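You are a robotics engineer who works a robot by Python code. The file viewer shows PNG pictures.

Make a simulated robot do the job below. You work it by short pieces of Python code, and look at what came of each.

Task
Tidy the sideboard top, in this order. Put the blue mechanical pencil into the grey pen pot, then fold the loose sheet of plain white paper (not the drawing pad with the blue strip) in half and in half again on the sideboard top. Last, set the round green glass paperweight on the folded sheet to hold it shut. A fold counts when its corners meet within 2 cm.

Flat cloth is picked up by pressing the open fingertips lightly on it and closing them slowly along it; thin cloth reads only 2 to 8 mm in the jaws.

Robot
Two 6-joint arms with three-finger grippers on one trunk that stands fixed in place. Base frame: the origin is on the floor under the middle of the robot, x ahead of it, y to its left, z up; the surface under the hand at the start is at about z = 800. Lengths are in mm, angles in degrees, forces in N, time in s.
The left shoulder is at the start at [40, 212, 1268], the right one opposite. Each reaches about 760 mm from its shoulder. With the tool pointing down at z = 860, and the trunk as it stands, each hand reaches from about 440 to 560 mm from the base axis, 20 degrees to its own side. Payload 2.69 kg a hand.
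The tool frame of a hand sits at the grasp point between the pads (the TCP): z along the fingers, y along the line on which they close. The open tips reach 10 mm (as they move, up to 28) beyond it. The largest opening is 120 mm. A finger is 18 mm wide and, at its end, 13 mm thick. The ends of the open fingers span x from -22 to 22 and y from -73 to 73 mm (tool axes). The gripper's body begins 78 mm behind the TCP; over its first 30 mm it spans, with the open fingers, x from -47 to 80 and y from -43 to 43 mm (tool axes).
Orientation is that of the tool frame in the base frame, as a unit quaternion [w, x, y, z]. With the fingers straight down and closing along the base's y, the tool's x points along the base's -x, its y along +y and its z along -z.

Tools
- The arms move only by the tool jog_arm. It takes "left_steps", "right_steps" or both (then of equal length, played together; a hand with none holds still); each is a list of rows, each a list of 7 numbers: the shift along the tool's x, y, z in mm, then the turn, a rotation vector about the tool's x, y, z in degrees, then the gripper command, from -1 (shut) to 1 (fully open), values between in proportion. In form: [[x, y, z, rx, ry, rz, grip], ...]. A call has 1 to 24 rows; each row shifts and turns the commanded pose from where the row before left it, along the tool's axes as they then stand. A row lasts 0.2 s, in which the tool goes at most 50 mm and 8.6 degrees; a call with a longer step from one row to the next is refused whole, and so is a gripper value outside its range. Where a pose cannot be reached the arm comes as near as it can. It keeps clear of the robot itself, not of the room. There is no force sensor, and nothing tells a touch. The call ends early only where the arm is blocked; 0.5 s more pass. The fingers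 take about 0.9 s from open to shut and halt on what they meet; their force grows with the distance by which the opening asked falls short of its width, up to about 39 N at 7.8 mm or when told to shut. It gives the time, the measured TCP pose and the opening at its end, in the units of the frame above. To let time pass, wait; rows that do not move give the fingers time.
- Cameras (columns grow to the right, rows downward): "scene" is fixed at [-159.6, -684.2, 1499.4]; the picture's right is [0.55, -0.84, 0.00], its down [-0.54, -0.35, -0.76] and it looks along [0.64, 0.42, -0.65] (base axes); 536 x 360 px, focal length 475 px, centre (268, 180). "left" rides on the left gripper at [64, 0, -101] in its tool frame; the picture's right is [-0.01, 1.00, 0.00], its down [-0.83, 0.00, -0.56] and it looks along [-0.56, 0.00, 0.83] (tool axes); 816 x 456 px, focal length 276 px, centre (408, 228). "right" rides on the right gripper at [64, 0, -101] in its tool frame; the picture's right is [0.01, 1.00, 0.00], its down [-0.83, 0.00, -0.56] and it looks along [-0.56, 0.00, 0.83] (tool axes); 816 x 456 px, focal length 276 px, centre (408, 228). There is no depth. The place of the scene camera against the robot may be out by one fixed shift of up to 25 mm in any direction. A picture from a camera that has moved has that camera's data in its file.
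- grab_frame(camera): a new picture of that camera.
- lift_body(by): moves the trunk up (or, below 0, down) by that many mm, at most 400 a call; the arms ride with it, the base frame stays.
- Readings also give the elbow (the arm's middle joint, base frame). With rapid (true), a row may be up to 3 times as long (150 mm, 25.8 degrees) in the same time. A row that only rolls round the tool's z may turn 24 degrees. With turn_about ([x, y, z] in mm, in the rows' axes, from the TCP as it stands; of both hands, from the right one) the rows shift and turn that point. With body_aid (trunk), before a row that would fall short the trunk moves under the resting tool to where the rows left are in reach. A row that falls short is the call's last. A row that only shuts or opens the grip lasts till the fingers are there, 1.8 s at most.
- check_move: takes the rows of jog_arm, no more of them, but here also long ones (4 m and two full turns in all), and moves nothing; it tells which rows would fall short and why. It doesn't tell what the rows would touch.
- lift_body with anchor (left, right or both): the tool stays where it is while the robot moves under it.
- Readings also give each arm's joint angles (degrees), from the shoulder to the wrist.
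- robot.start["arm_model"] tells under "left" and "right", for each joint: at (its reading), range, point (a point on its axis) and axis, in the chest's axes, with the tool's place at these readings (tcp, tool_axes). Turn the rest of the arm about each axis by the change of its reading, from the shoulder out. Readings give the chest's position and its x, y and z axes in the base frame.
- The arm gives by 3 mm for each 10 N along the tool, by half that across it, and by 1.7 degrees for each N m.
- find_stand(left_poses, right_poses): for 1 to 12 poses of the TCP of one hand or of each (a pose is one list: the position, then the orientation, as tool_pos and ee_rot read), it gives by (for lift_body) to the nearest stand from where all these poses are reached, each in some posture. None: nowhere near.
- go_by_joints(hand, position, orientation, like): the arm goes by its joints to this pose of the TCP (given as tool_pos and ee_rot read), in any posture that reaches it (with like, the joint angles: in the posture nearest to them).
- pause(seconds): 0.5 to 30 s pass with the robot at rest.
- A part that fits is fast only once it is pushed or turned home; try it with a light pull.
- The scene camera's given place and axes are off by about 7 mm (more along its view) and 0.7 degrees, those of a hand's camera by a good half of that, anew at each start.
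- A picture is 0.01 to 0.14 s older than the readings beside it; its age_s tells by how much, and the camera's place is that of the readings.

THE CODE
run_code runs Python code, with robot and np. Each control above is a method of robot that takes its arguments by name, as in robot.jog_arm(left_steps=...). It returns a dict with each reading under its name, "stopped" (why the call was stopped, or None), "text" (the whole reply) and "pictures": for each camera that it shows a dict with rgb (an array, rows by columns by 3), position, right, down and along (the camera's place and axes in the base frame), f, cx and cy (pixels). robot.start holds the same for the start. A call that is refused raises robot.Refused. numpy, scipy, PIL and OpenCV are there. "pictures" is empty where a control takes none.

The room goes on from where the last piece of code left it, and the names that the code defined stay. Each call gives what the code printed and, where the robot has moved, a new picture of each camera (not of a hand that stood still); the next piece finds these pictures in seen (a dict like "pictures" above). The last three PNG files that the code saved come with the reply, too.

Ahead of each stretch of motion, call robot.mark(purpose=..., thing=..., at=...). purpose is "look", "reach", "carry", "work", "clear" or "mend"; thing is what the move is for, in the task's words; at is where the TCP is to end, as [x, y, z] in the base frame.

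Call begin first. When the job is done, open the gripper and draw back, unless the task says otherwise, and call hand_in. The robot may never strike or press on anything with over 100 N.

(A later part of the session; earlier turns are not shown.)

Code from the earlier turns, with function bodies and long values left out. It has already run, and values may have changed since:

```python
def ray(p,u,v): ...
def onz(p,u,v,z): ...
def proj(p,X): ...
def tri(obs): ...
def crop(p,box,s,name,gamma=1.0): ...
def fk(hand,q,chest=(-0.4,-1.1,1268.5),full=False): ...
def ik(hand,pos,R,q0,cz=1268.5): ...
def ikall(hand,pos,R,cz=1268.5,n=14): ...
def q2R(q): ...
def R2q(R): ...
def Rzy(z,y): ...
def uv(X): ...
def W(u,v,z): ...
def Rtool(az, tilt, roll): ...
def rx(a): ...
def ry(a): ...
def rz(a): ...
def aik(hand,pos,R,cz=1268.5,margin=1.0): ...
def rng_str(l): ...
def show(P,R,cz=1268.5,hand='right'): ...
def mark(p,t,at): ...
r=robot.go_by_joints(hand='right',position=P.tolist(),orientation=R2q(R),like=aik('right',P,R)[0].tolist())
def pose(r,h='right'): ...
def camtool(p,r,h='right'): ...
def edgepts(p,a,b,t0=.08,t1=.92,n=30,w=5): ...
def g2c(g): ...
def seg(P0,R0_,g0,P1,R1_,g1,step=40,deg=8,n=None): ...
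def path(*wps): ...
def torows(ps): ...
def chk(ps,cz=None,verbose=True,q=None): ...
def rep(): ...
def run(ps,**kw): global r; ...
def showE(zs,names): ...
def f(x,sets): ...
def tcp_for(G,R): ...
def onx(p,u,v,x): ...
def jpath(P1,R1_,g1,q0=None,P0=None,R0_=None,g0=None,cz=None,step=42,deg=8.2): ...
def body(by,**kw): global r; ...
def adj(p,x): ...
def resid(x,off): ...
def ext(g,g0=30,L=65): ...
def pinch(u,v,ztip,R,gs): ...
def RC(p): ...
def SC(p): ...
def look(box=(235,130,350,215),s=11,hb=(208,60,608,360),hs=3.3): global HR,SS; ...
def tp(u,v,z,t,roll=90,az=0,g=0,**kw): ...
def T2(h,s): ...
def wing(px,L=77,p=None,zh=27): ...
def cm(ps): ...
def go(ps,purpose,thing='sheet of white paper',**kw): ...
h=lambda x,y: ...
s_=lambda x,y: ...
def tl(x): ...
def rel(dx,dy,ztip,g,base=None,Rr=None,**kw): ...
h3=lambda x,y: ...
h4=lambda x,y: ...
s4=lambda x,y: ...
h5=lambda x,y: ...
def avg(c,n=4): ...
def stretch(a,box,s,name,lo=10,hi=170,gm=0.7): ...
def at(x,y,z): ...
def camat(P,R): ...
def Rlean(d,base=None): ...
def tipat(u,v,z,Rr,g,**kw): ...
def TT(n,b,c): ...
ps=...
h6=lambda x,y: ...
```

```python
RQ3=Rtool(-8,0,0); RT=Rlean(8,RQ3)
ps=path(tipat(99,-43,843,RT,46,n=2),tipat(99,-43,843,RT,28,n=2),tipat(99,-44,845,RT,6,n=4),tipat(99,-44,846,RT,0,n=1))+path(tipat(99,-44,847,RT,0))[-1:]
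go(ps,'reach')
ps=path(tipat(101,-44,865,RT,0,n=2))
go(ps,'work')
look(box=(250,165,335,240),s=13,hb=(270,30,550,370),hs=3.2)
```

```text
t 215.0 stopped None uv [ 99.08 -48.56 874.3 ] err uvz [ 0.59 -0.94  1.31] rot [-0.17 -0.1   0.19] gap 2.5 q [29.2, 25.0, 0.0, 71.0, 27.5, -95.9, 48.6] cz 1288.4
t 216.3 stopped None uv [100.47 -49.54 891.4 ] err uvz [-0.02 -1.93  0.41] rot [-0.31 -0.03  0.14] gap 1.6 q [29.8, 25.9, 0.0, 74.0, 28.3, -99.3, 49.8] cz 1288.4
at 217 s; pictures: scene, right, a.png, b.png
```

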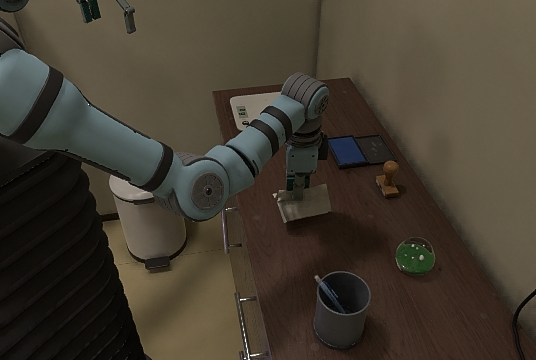

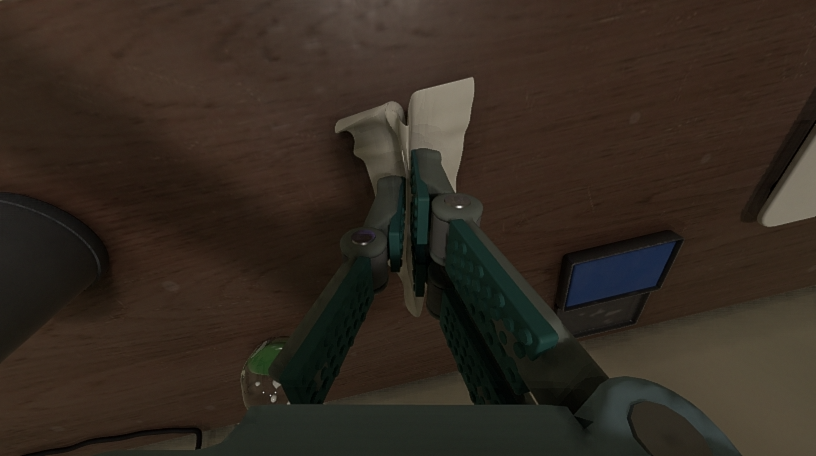

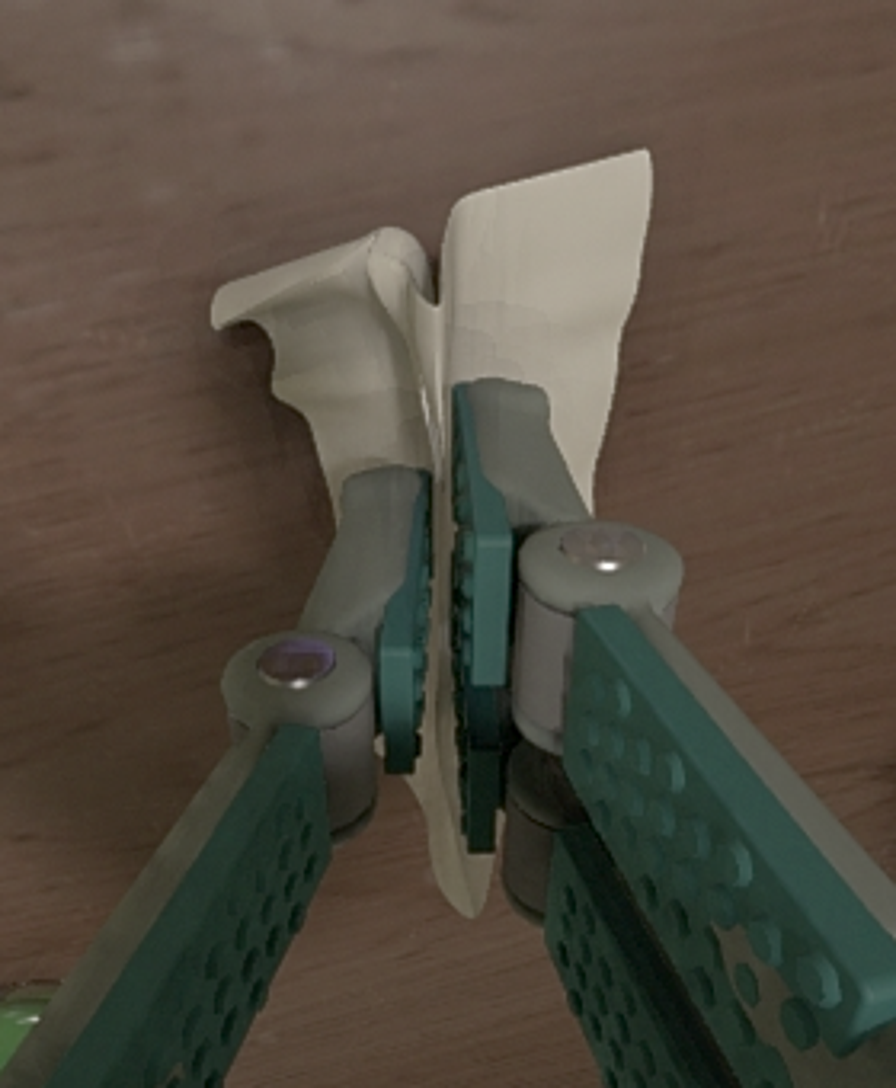

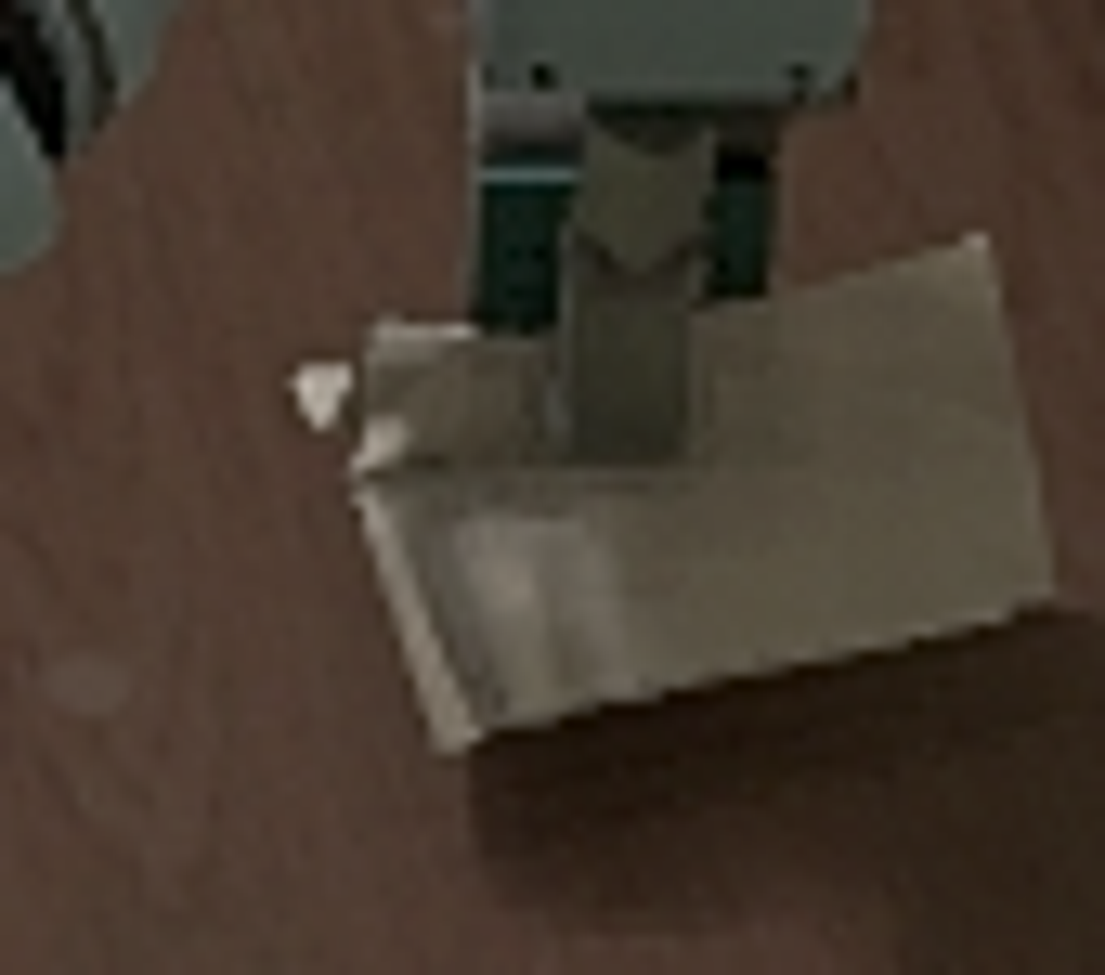

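```python
ps=path(tp(122,-58,876,30,-50,az=-4),tp(148,-68,862,68,-90))
print(len(ps),chk(ps,verbose=False))
go(ps,'work')
look(box=(265,175,365,255),s=11,hb=(270,30,550,370),hs=3.2)
```

```text
16 True
t 223.7 stopped None uv [124.03 -70.76 872.  ] err uvz [ 0.14 -2.76  0.26] rot [-0.29  0.22  0.05] gap 1.9 q [2.8, 5.3, 0.0, 83.6, -58.2, -49.5, -15.5] cz 1288.4
at 225 s; pictures: scene, right, a.png, b.png
```

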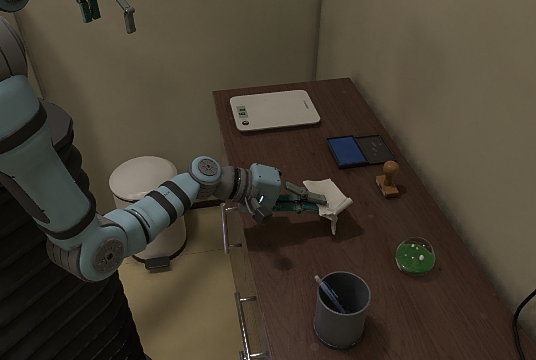

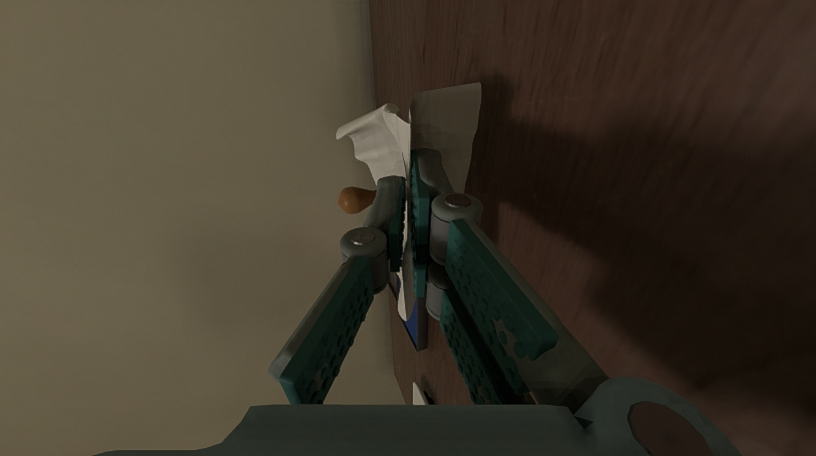

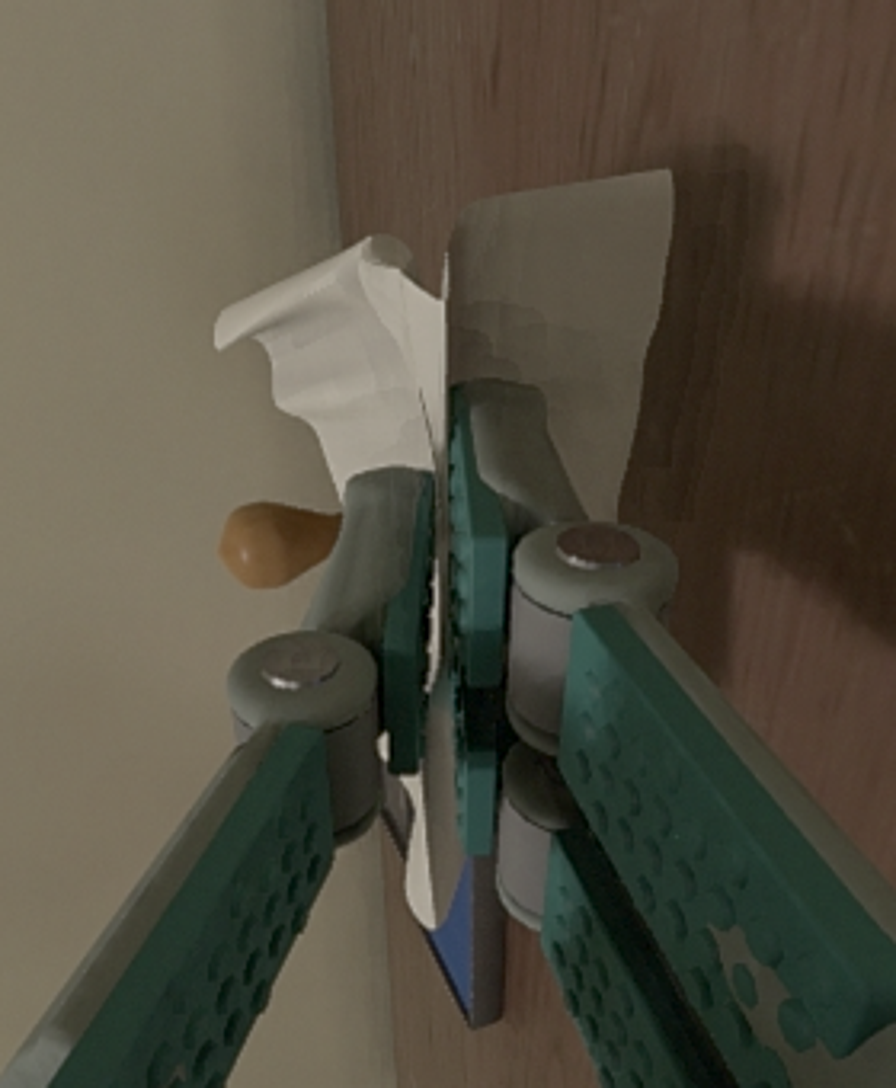

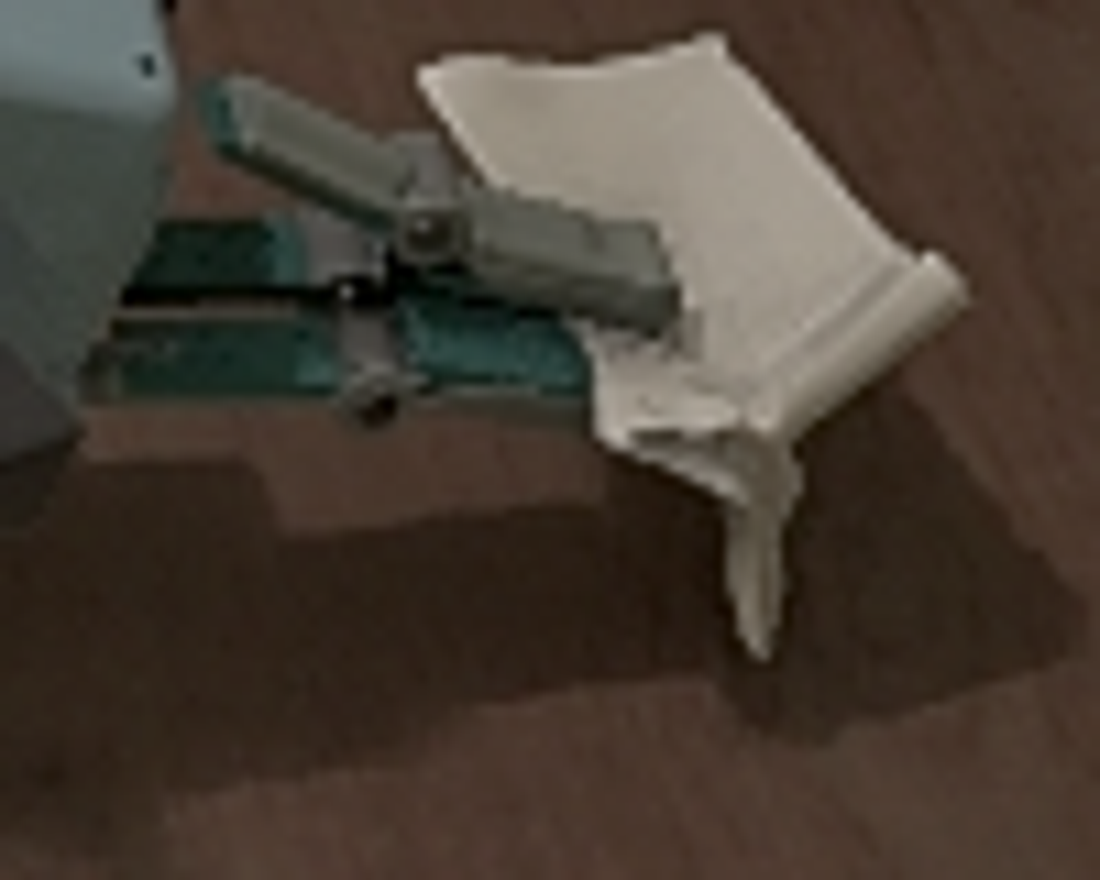

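```python
ps=path(tp(147,-68,848,74,-90,step=10),tp(134,-68,839,74,-90,step=9),tp(120,-68,830,68,-90,step=9),tp(110,-68,819,58,-90,step=9),tp(107,-68,812,42,-90),tp(107,-68,810,33,-90))
go(ps,'work')
look(box=(255,175,355,255),s=11,hb=(270,30,550,370),hs=3.2)
```

```text
t 230.5 stopped None uv [ 93.64 -67.75 833.8 ] err uvz [0.8  0.25 1.99] rot [-0.12  0.02  0.5 ] gap 2.6 q [9.5, 12.6, 0.0, 89.0, -11.8, -76.1, -41.5] cz 1288.4
at 231 s; pictures: scene, right, a.png, b.png
```

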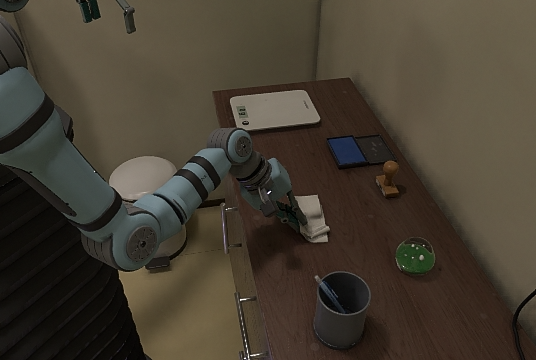

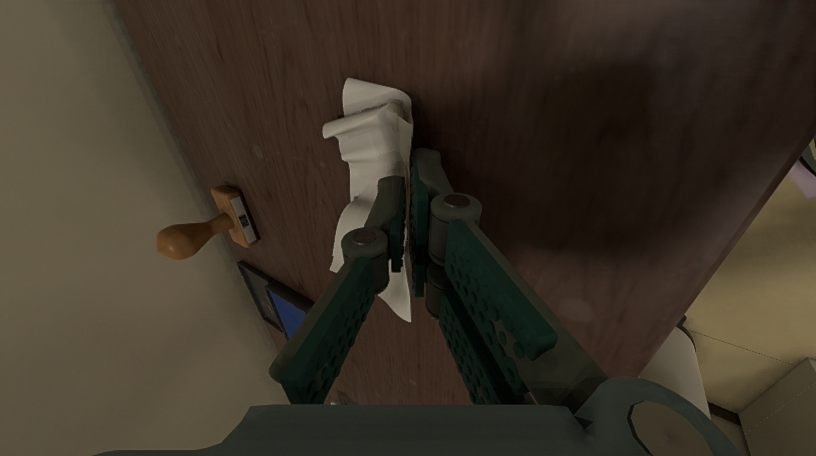

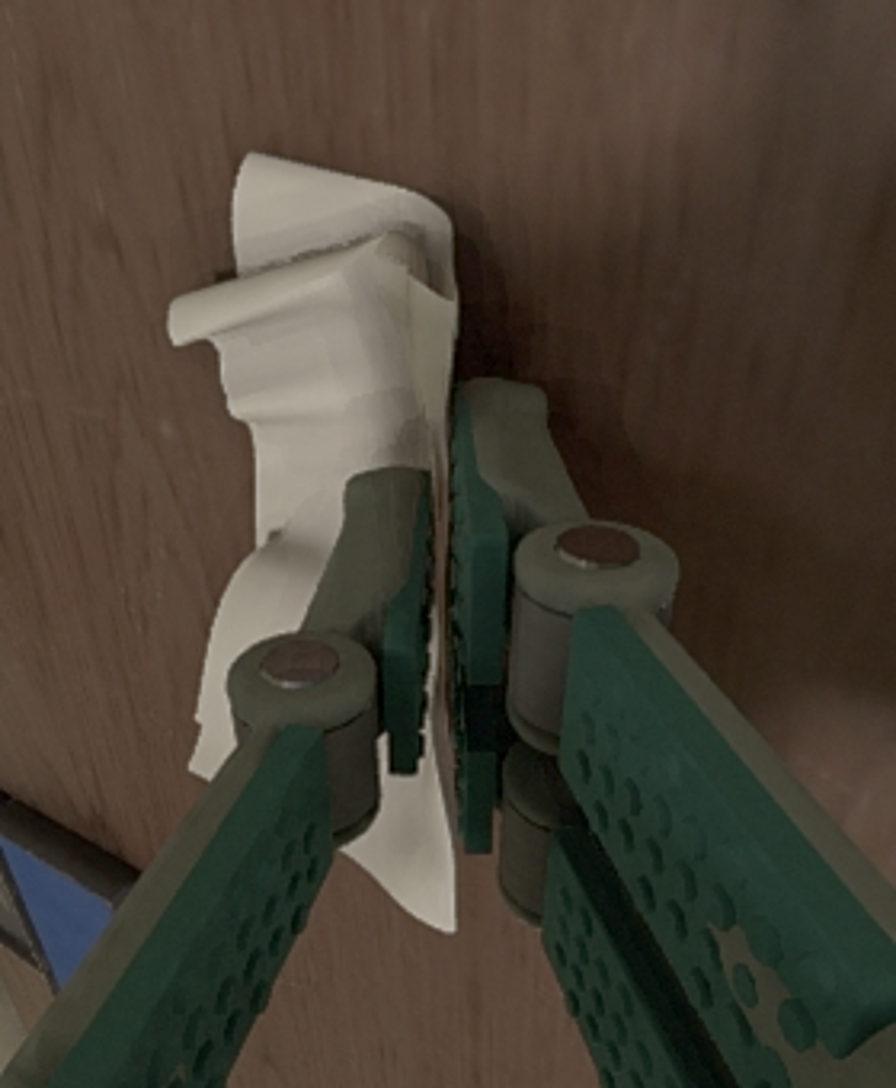

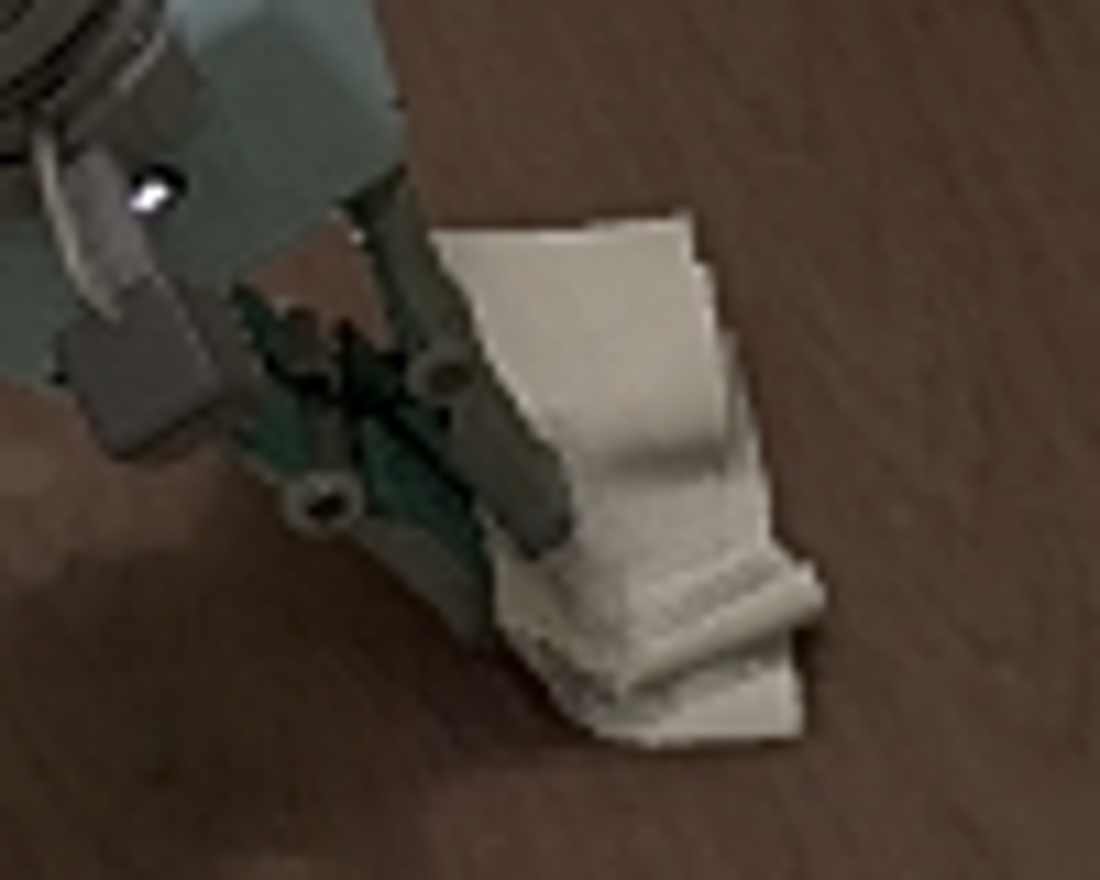

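```python
ps=path(tp(109,-68,815,56,-90),tp(109,-68,824,56,-90,g=24,n=2),tp(86,-68,828,50,-90,g=28,n=2),tp(64,-68,836,42,-90,g=30,n=2),tp(50,-68,868,28,-90,g=30))
go(ps,'clear')
look(box=(255,175,355,255),s=11,hb=(230,0,510,300),hs=3.5)
```

```text
t 236.8 stopped None uv [ 38.96 -68.7  890.7 ] err uvz [ 1.16 -0.7  -0.26] rot [0.16 0.04 0.06] gap 30.0 q [7.0, 10.1, 0.0, 109.5, -10.5, -97.2, -44.7] cz 1288.4
at 238 s; pictures: scene, right, a.png, b.png
```

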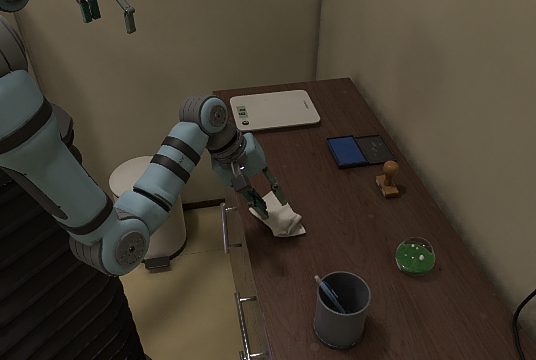

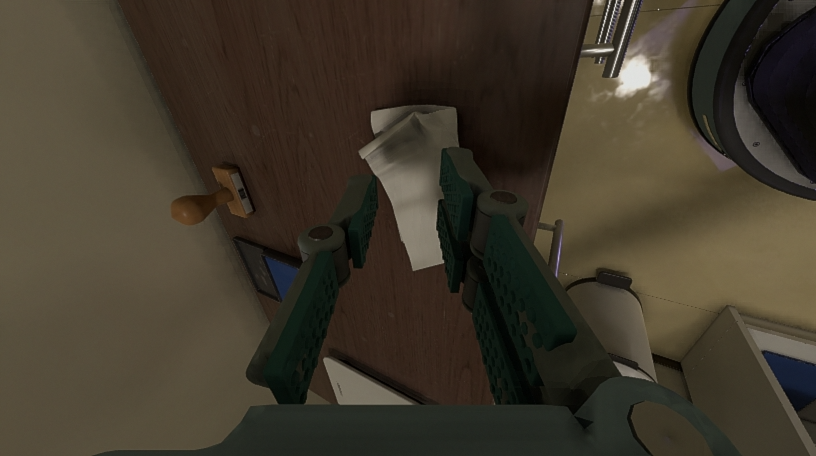

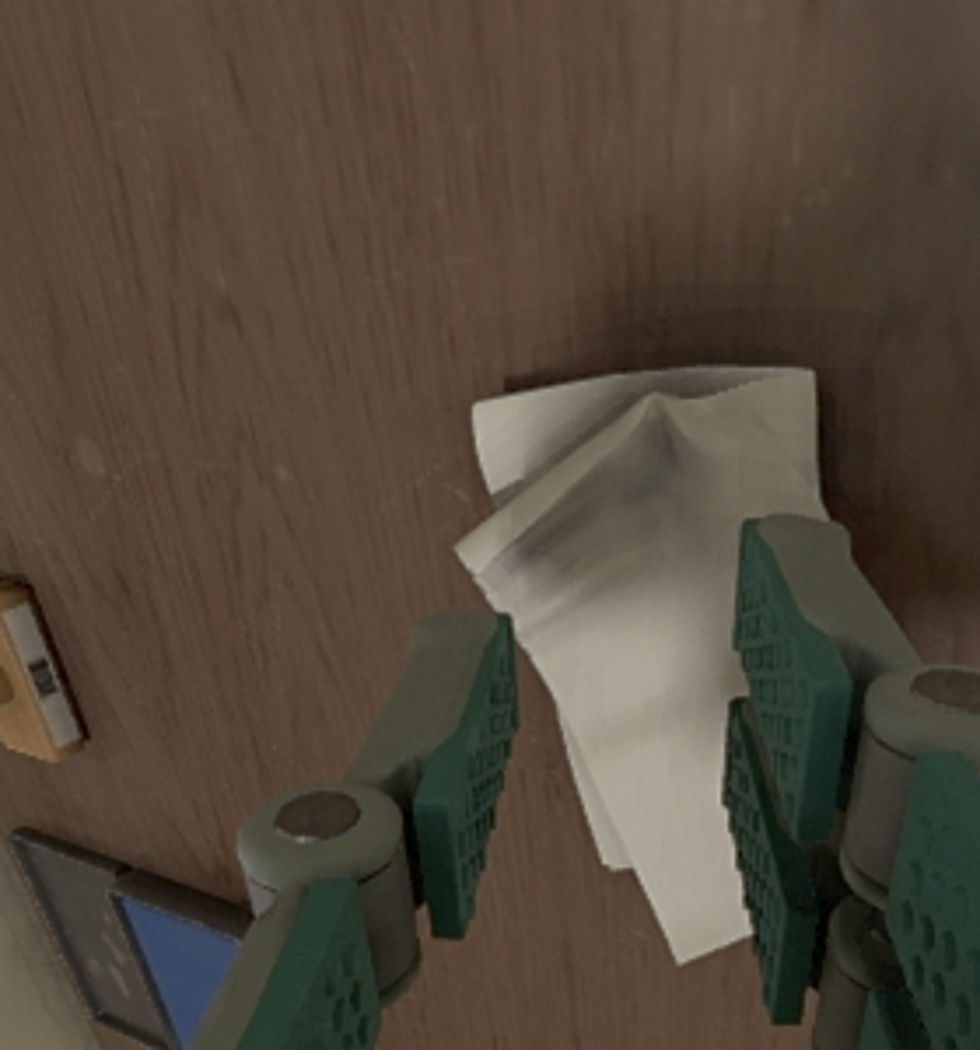

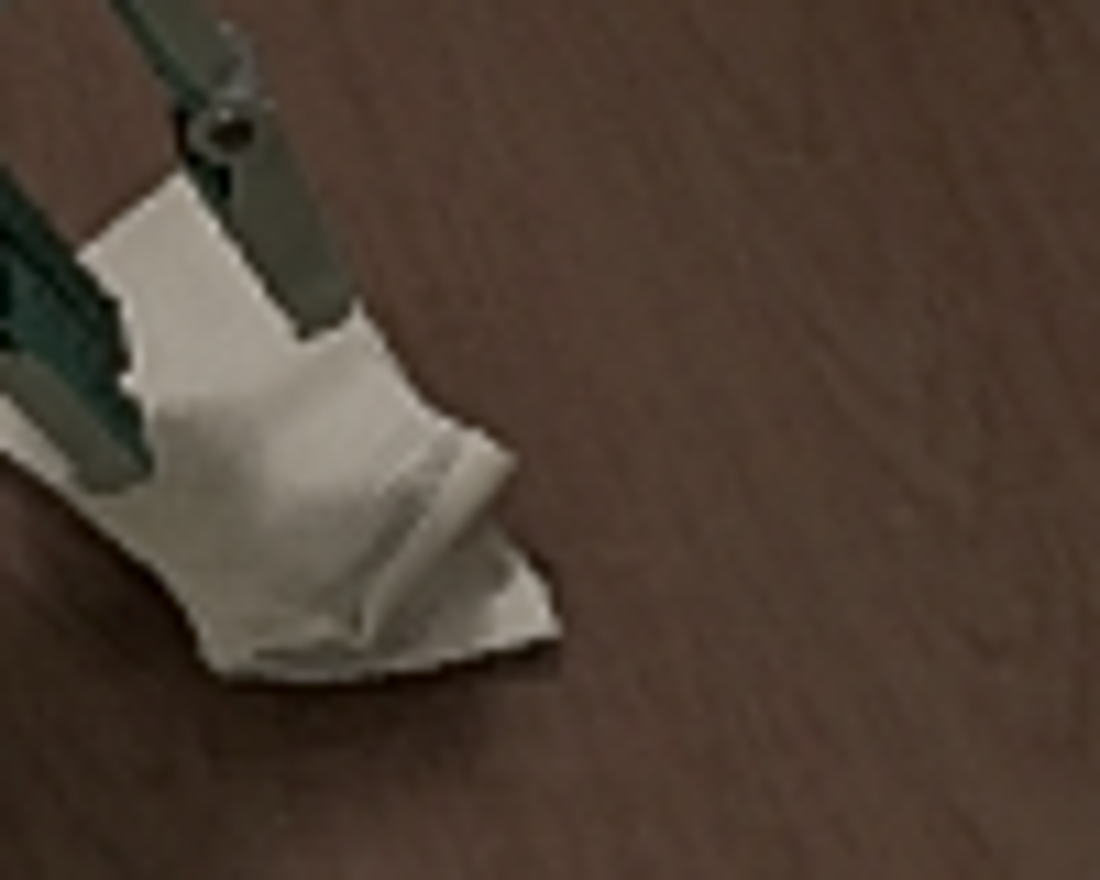

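```python
look(box=(235,175,325,250),s=12,hb=(330,80,500,290),hs=5)
P,R=pose(r)
h7=lambda x,y:(230+x/3.5,y/3.5); s7=lambda x,y:(255+x/11,175+y/11)
for n,b,c in [('bottom crease corner',(473,405),(562,635)),('fold crease end',(813,369),(220,678)),('curl tip',(470,572),(482,432)),('curl outer',(454,549),(517,460)),('kink',(655,394),(365,642)),('top open',(678,964),(180,172))]: TT(n,h7(*b),s7(*c))
print([uv(onz(RC(HR),*h7(607,868),z)) for z in (802,812)])
```

```text
bottom crease corner [110.42 -91.9  814.  ] [1.2, 1.2] [ 23.5  -27.17 101.18]
fold crease end [  42.84 -104.2   823.83] [2.7, 2.7] [35.69 27.91 60.78]
curl tip [ 98.59 -66.69 839.18] [1.4, 1.4] [ -1.8  -28.52  73.47]
curl outer [105.09 -68.88 834.07] [0.7, 0.7] [  0.41 -31.87  81.03]
kink [ 70.79 -97.24 820.74] [2.3, 2.3] [28.78  4.67 76.64]
top open [ 60.54  31.75 820.73] [0.8, 0.8] [-100.22   13.77   72.23]
[array([ 89.85,  24.97, 802.  ]), array([ 84.26,  16.02, 812.  ])]
at 238 s; pictures: a.png, b.png
```

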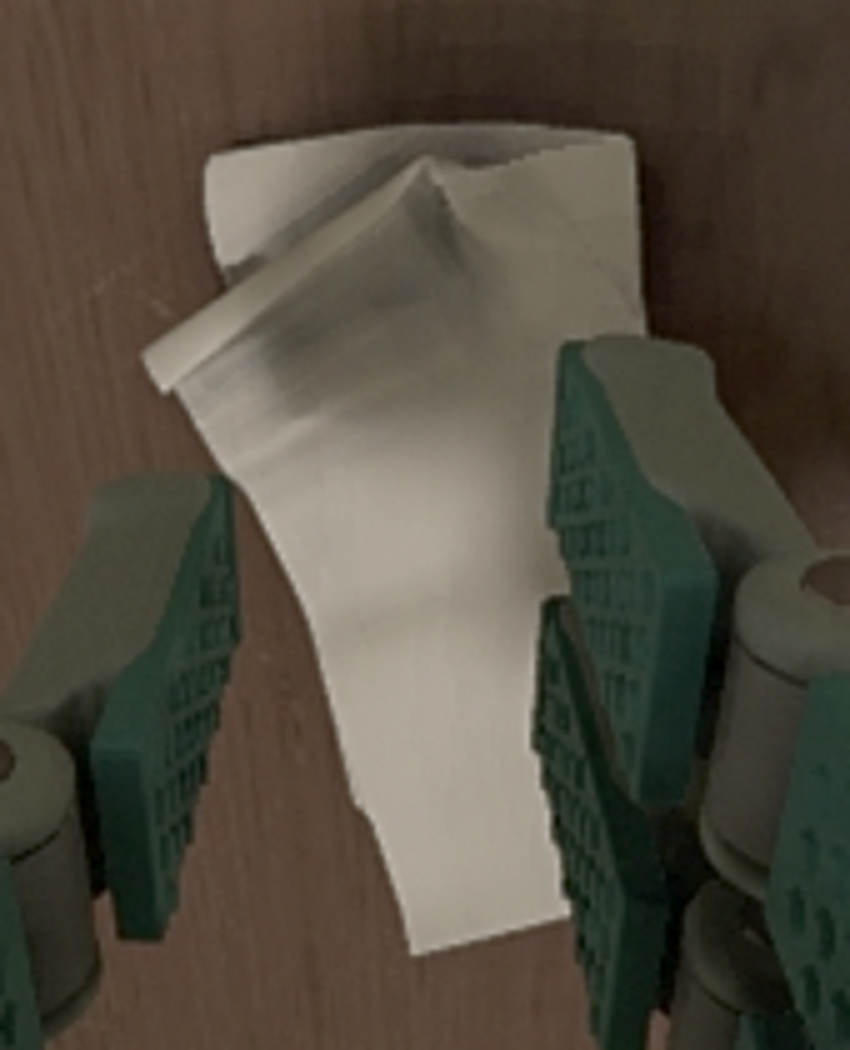

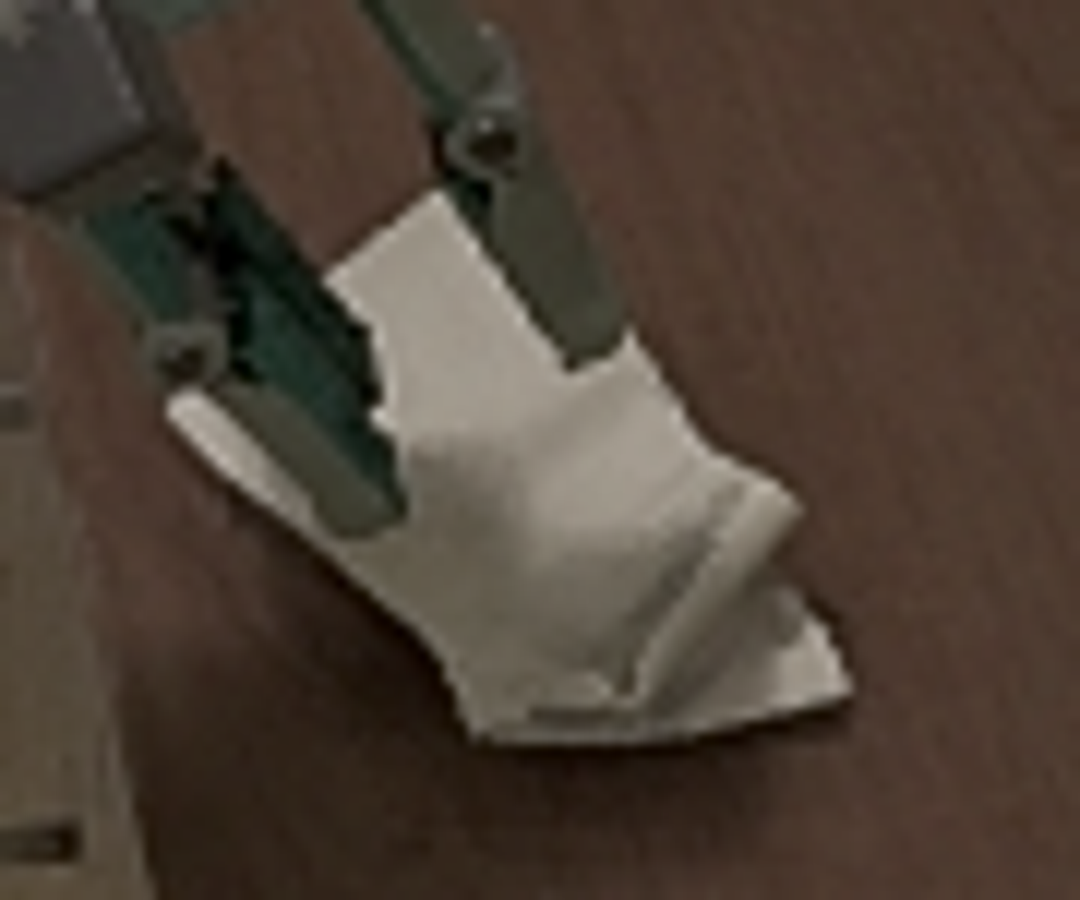

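```python
RS=Rtool(20,0,0)
ps=path((W(55,-55,895),Rtool(10,14,-45),70),(W(72,-42,885),RS,110))
print(chk(ps,verbose=False))
go(ps,'reach')
look(box=(235,175,325,250),s=12,hb=(270,40,550,320),hs=3.7)
```

```text
True
t 240.2 stopped None uv [ 71.6  -43.06 886.4 ] err uvz [-0.4  -1.06  1.4 ] rot [-0.29  0.22 -0.13] gap 110.3 q [31.2, 19.2, 0.0, 74.4, 17.0, -106.7, 22.8] cz 1288.4
at 240 s; pictures: scene, right, a.png, b.png
```

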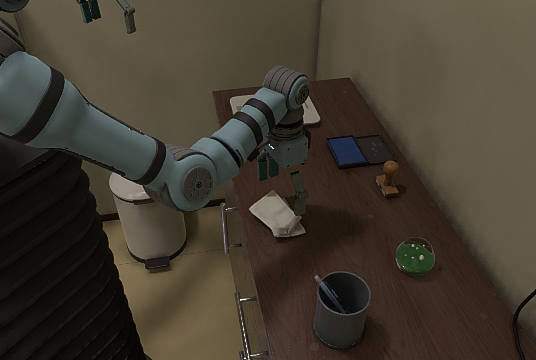

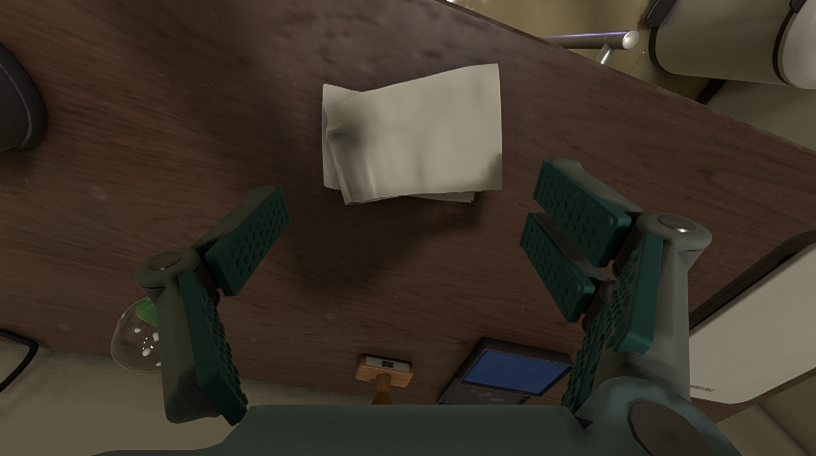

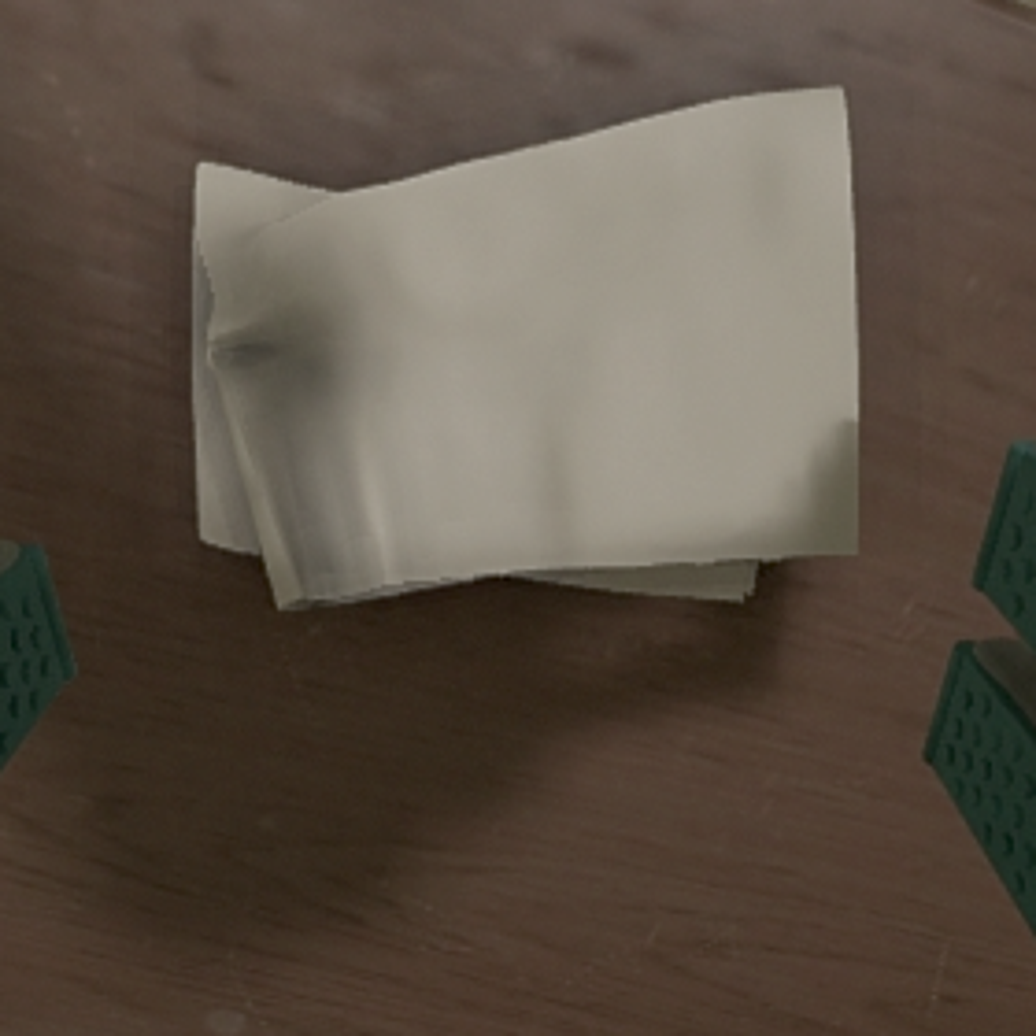

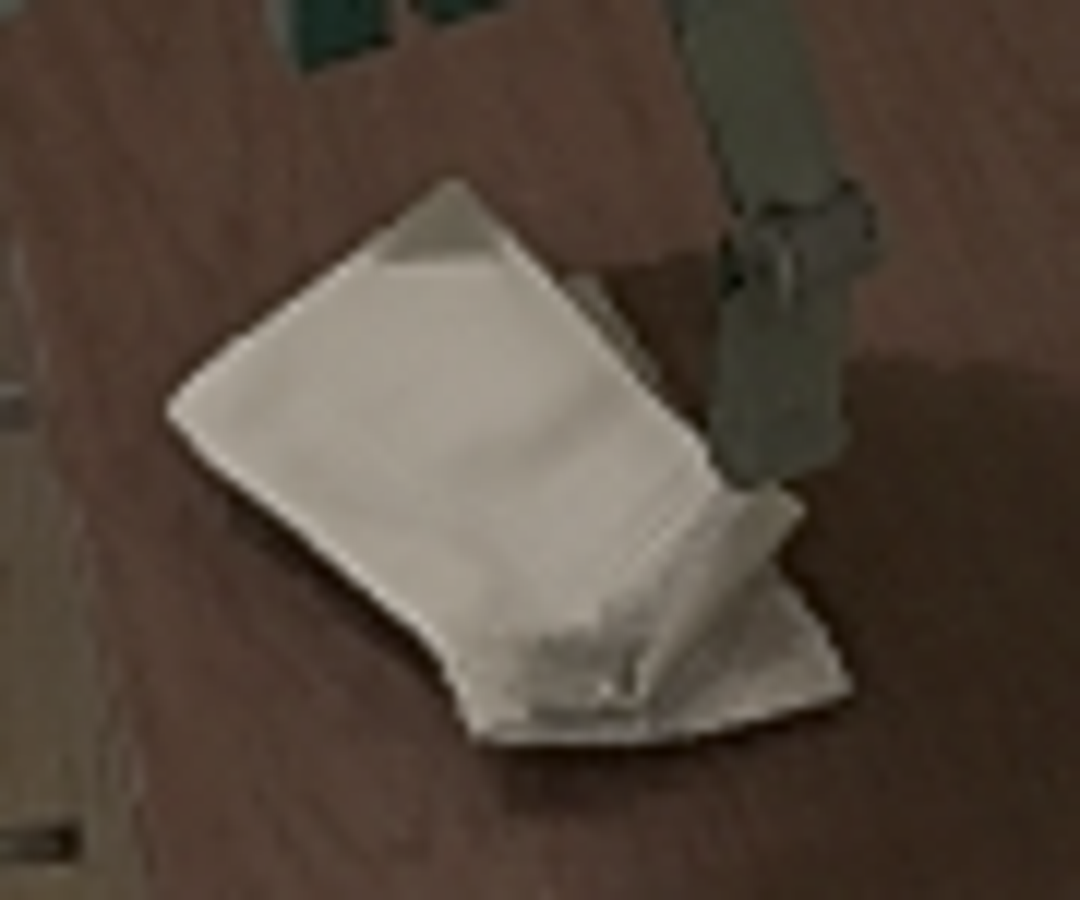

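```python
P,R=pose(r); Hprev=RC(HR)
h8=lambda x,y:(270+x/3.7,40+y/3.7); s8=lambda x,y:(235+x/12,175+y/12)
for n,b,c in [('bottom crease corner',(201,541),(852,692)),('fold crease end',(200,163),(475,738)),('fold open end',(842,88),(165,410)),('curl outer',(280,610),(805,508)),('curl tip',(303,604),(770,478)),('kink',(211,352),(640,705)),('top open',(858,554),(453,175)),('bottom open',(748,600),(585,275))]: TT(n,h8(*b),s8(*c))
```

```text
bottom crease corner [109.14 -90.93 811.18] [0.9, 0.9] [-19.43 -57.52  75.31]
fold crease end [  44.2  -100.43  821.46] [1.0, 1.0] [ 44.92 -44.42  65.33]
fold open end [  4.51 -18.55 822.98] [0.8, 0.8] [54.43 46.07 63.56]
curl outer [103.87 -72.21 836.01] [1.1, 1.1] [-20.71 -38.21  50.42]
curl tip [ 98.65 -68.73 840.46] [1.0, 1.0] [-16.96 -33.18  45.96]
kink [ 72.1  -94.49 817.84] [1.5, 1.5] [ 16.65 -48.31  68.82]
top open [ 59.01   9.76 843.73] [0.8, 0.8] [-6.35 54.1  42.45]
bottom open [ 82.76   8.75 817.64] [0.9, 0.9] [-28.47  45.16  68.46]
at 240 s; pictures: none, as the robot has not moved
```

```python
RS2=Rtool(31,0,0); RS2t=Rlean(-1.2,RS2)
B0=P+R@[-3,0,0]
def pin(g,ztip,Rr=None,ypin=16,dx=0,**kw):
    Rr=RS2t if Rr is None else Rr
    b=B0+RS2@[dx,ypin-g/2,0]; b[2]=ztip+ext(g); return (b,Rr,g,kw)
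ps=path(pin(30,846,dx=3,n=3),pin(30,815,dx=1,n=3),pin(30,802.3,n=3))
go(ps,'work')
look(box=(235,175,325,250),s=12,hb=(250,60,570,340),hs=3.5)
```

```text
t 242.2 stopped None uv [ 74.64 -41.62 832.8 ] err uvz [ 0.73 -0.44  2.5 ] rot [0.01 0.23 0.2 ] gap 30.6 q [30.8, 16.9, 0.0, 62.7, 13.5, -94.8, 8.9] cz 1288.4
at 242 s; pictures: scene, right, a.png, b.png
```

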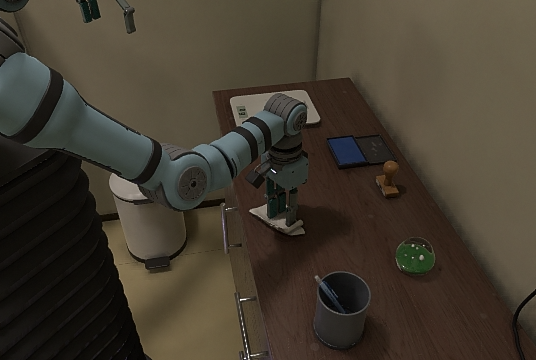

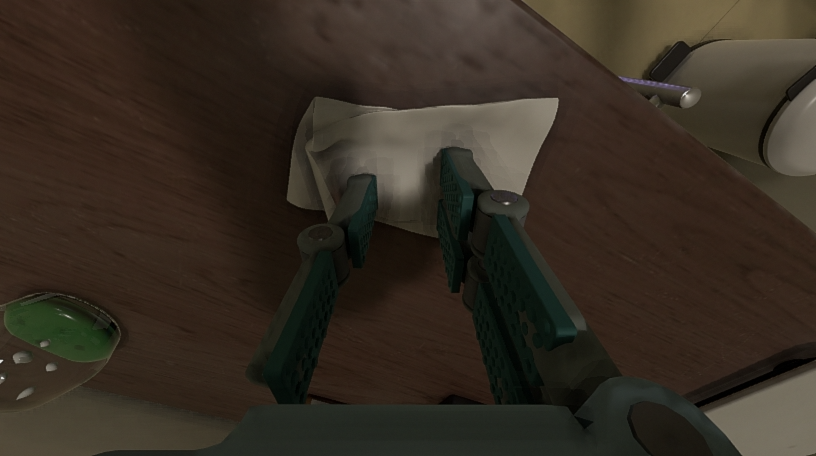

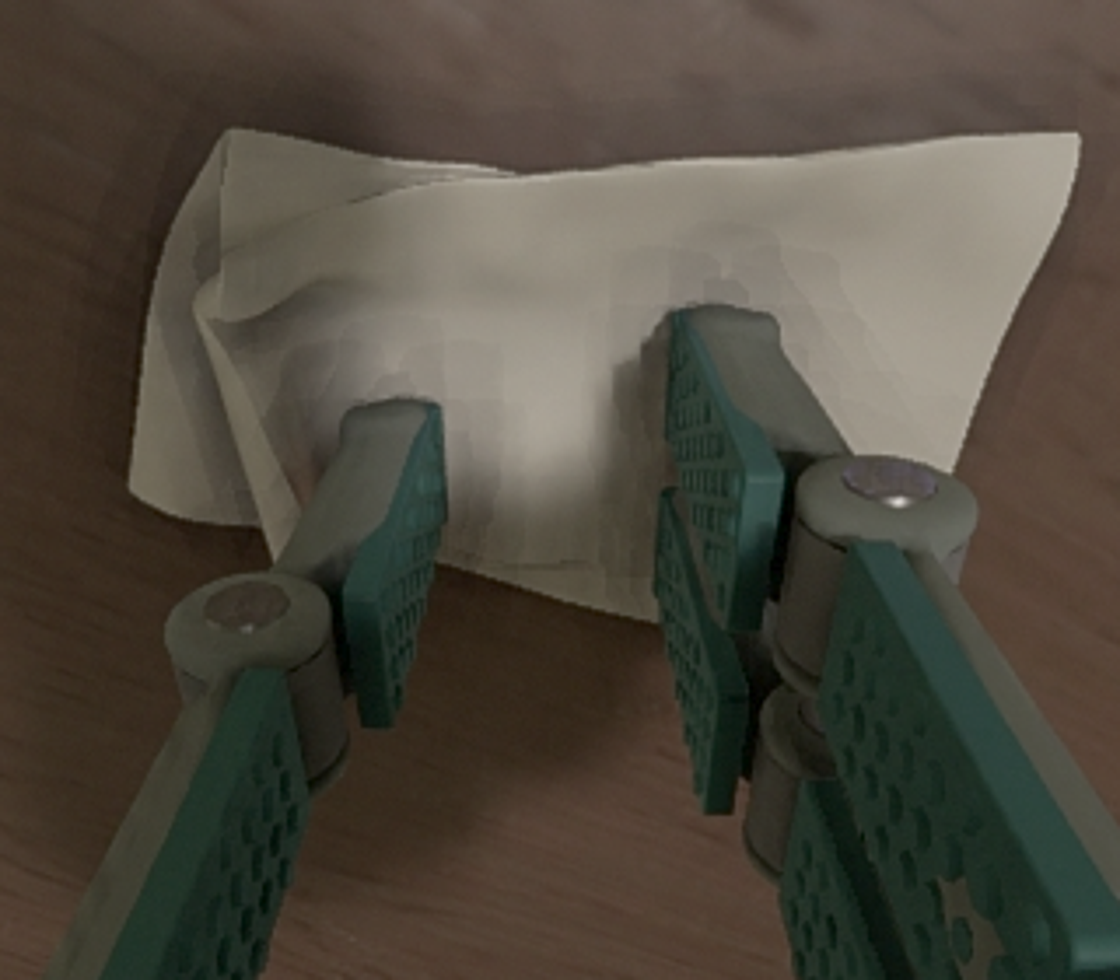

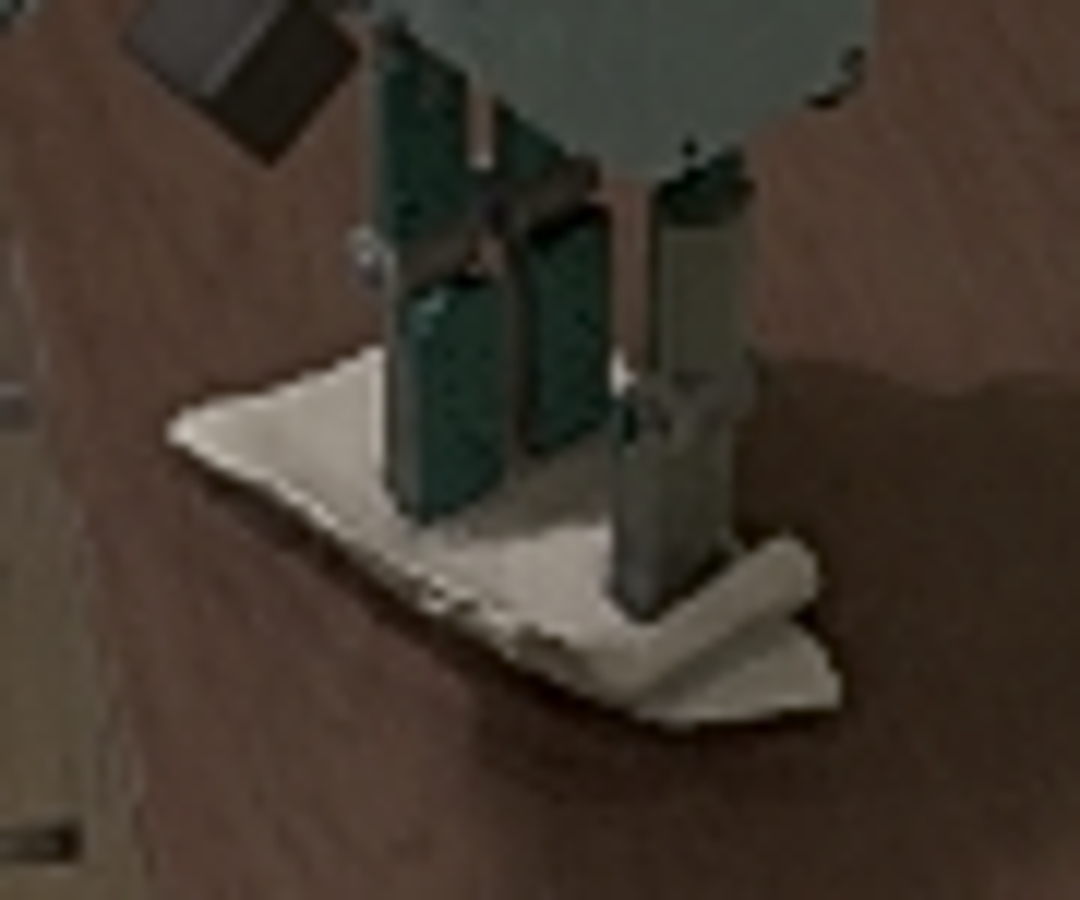

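```python
ps=[pin(g,803)[:3] for g in (36,42,48,54,60,66,72)]
go(ps,'work')
look(box=(235,175,325,250),s=12,hb=(250,60,570,340),hs=3.5)
```

```text
t 244.0 stopped None uv [ 84.87 -61.2  828.8 ] err uvz [ 0.15 -2.02  1.29] rot [-0.06  0.32  0.2 ] gap 71.7 q [30.2, 19.6, 0.0, 61.5, 15.8, -93.4, 7.4] cz 1288.4
at 244 s; pictures: scene, right, a.png, b.png
```

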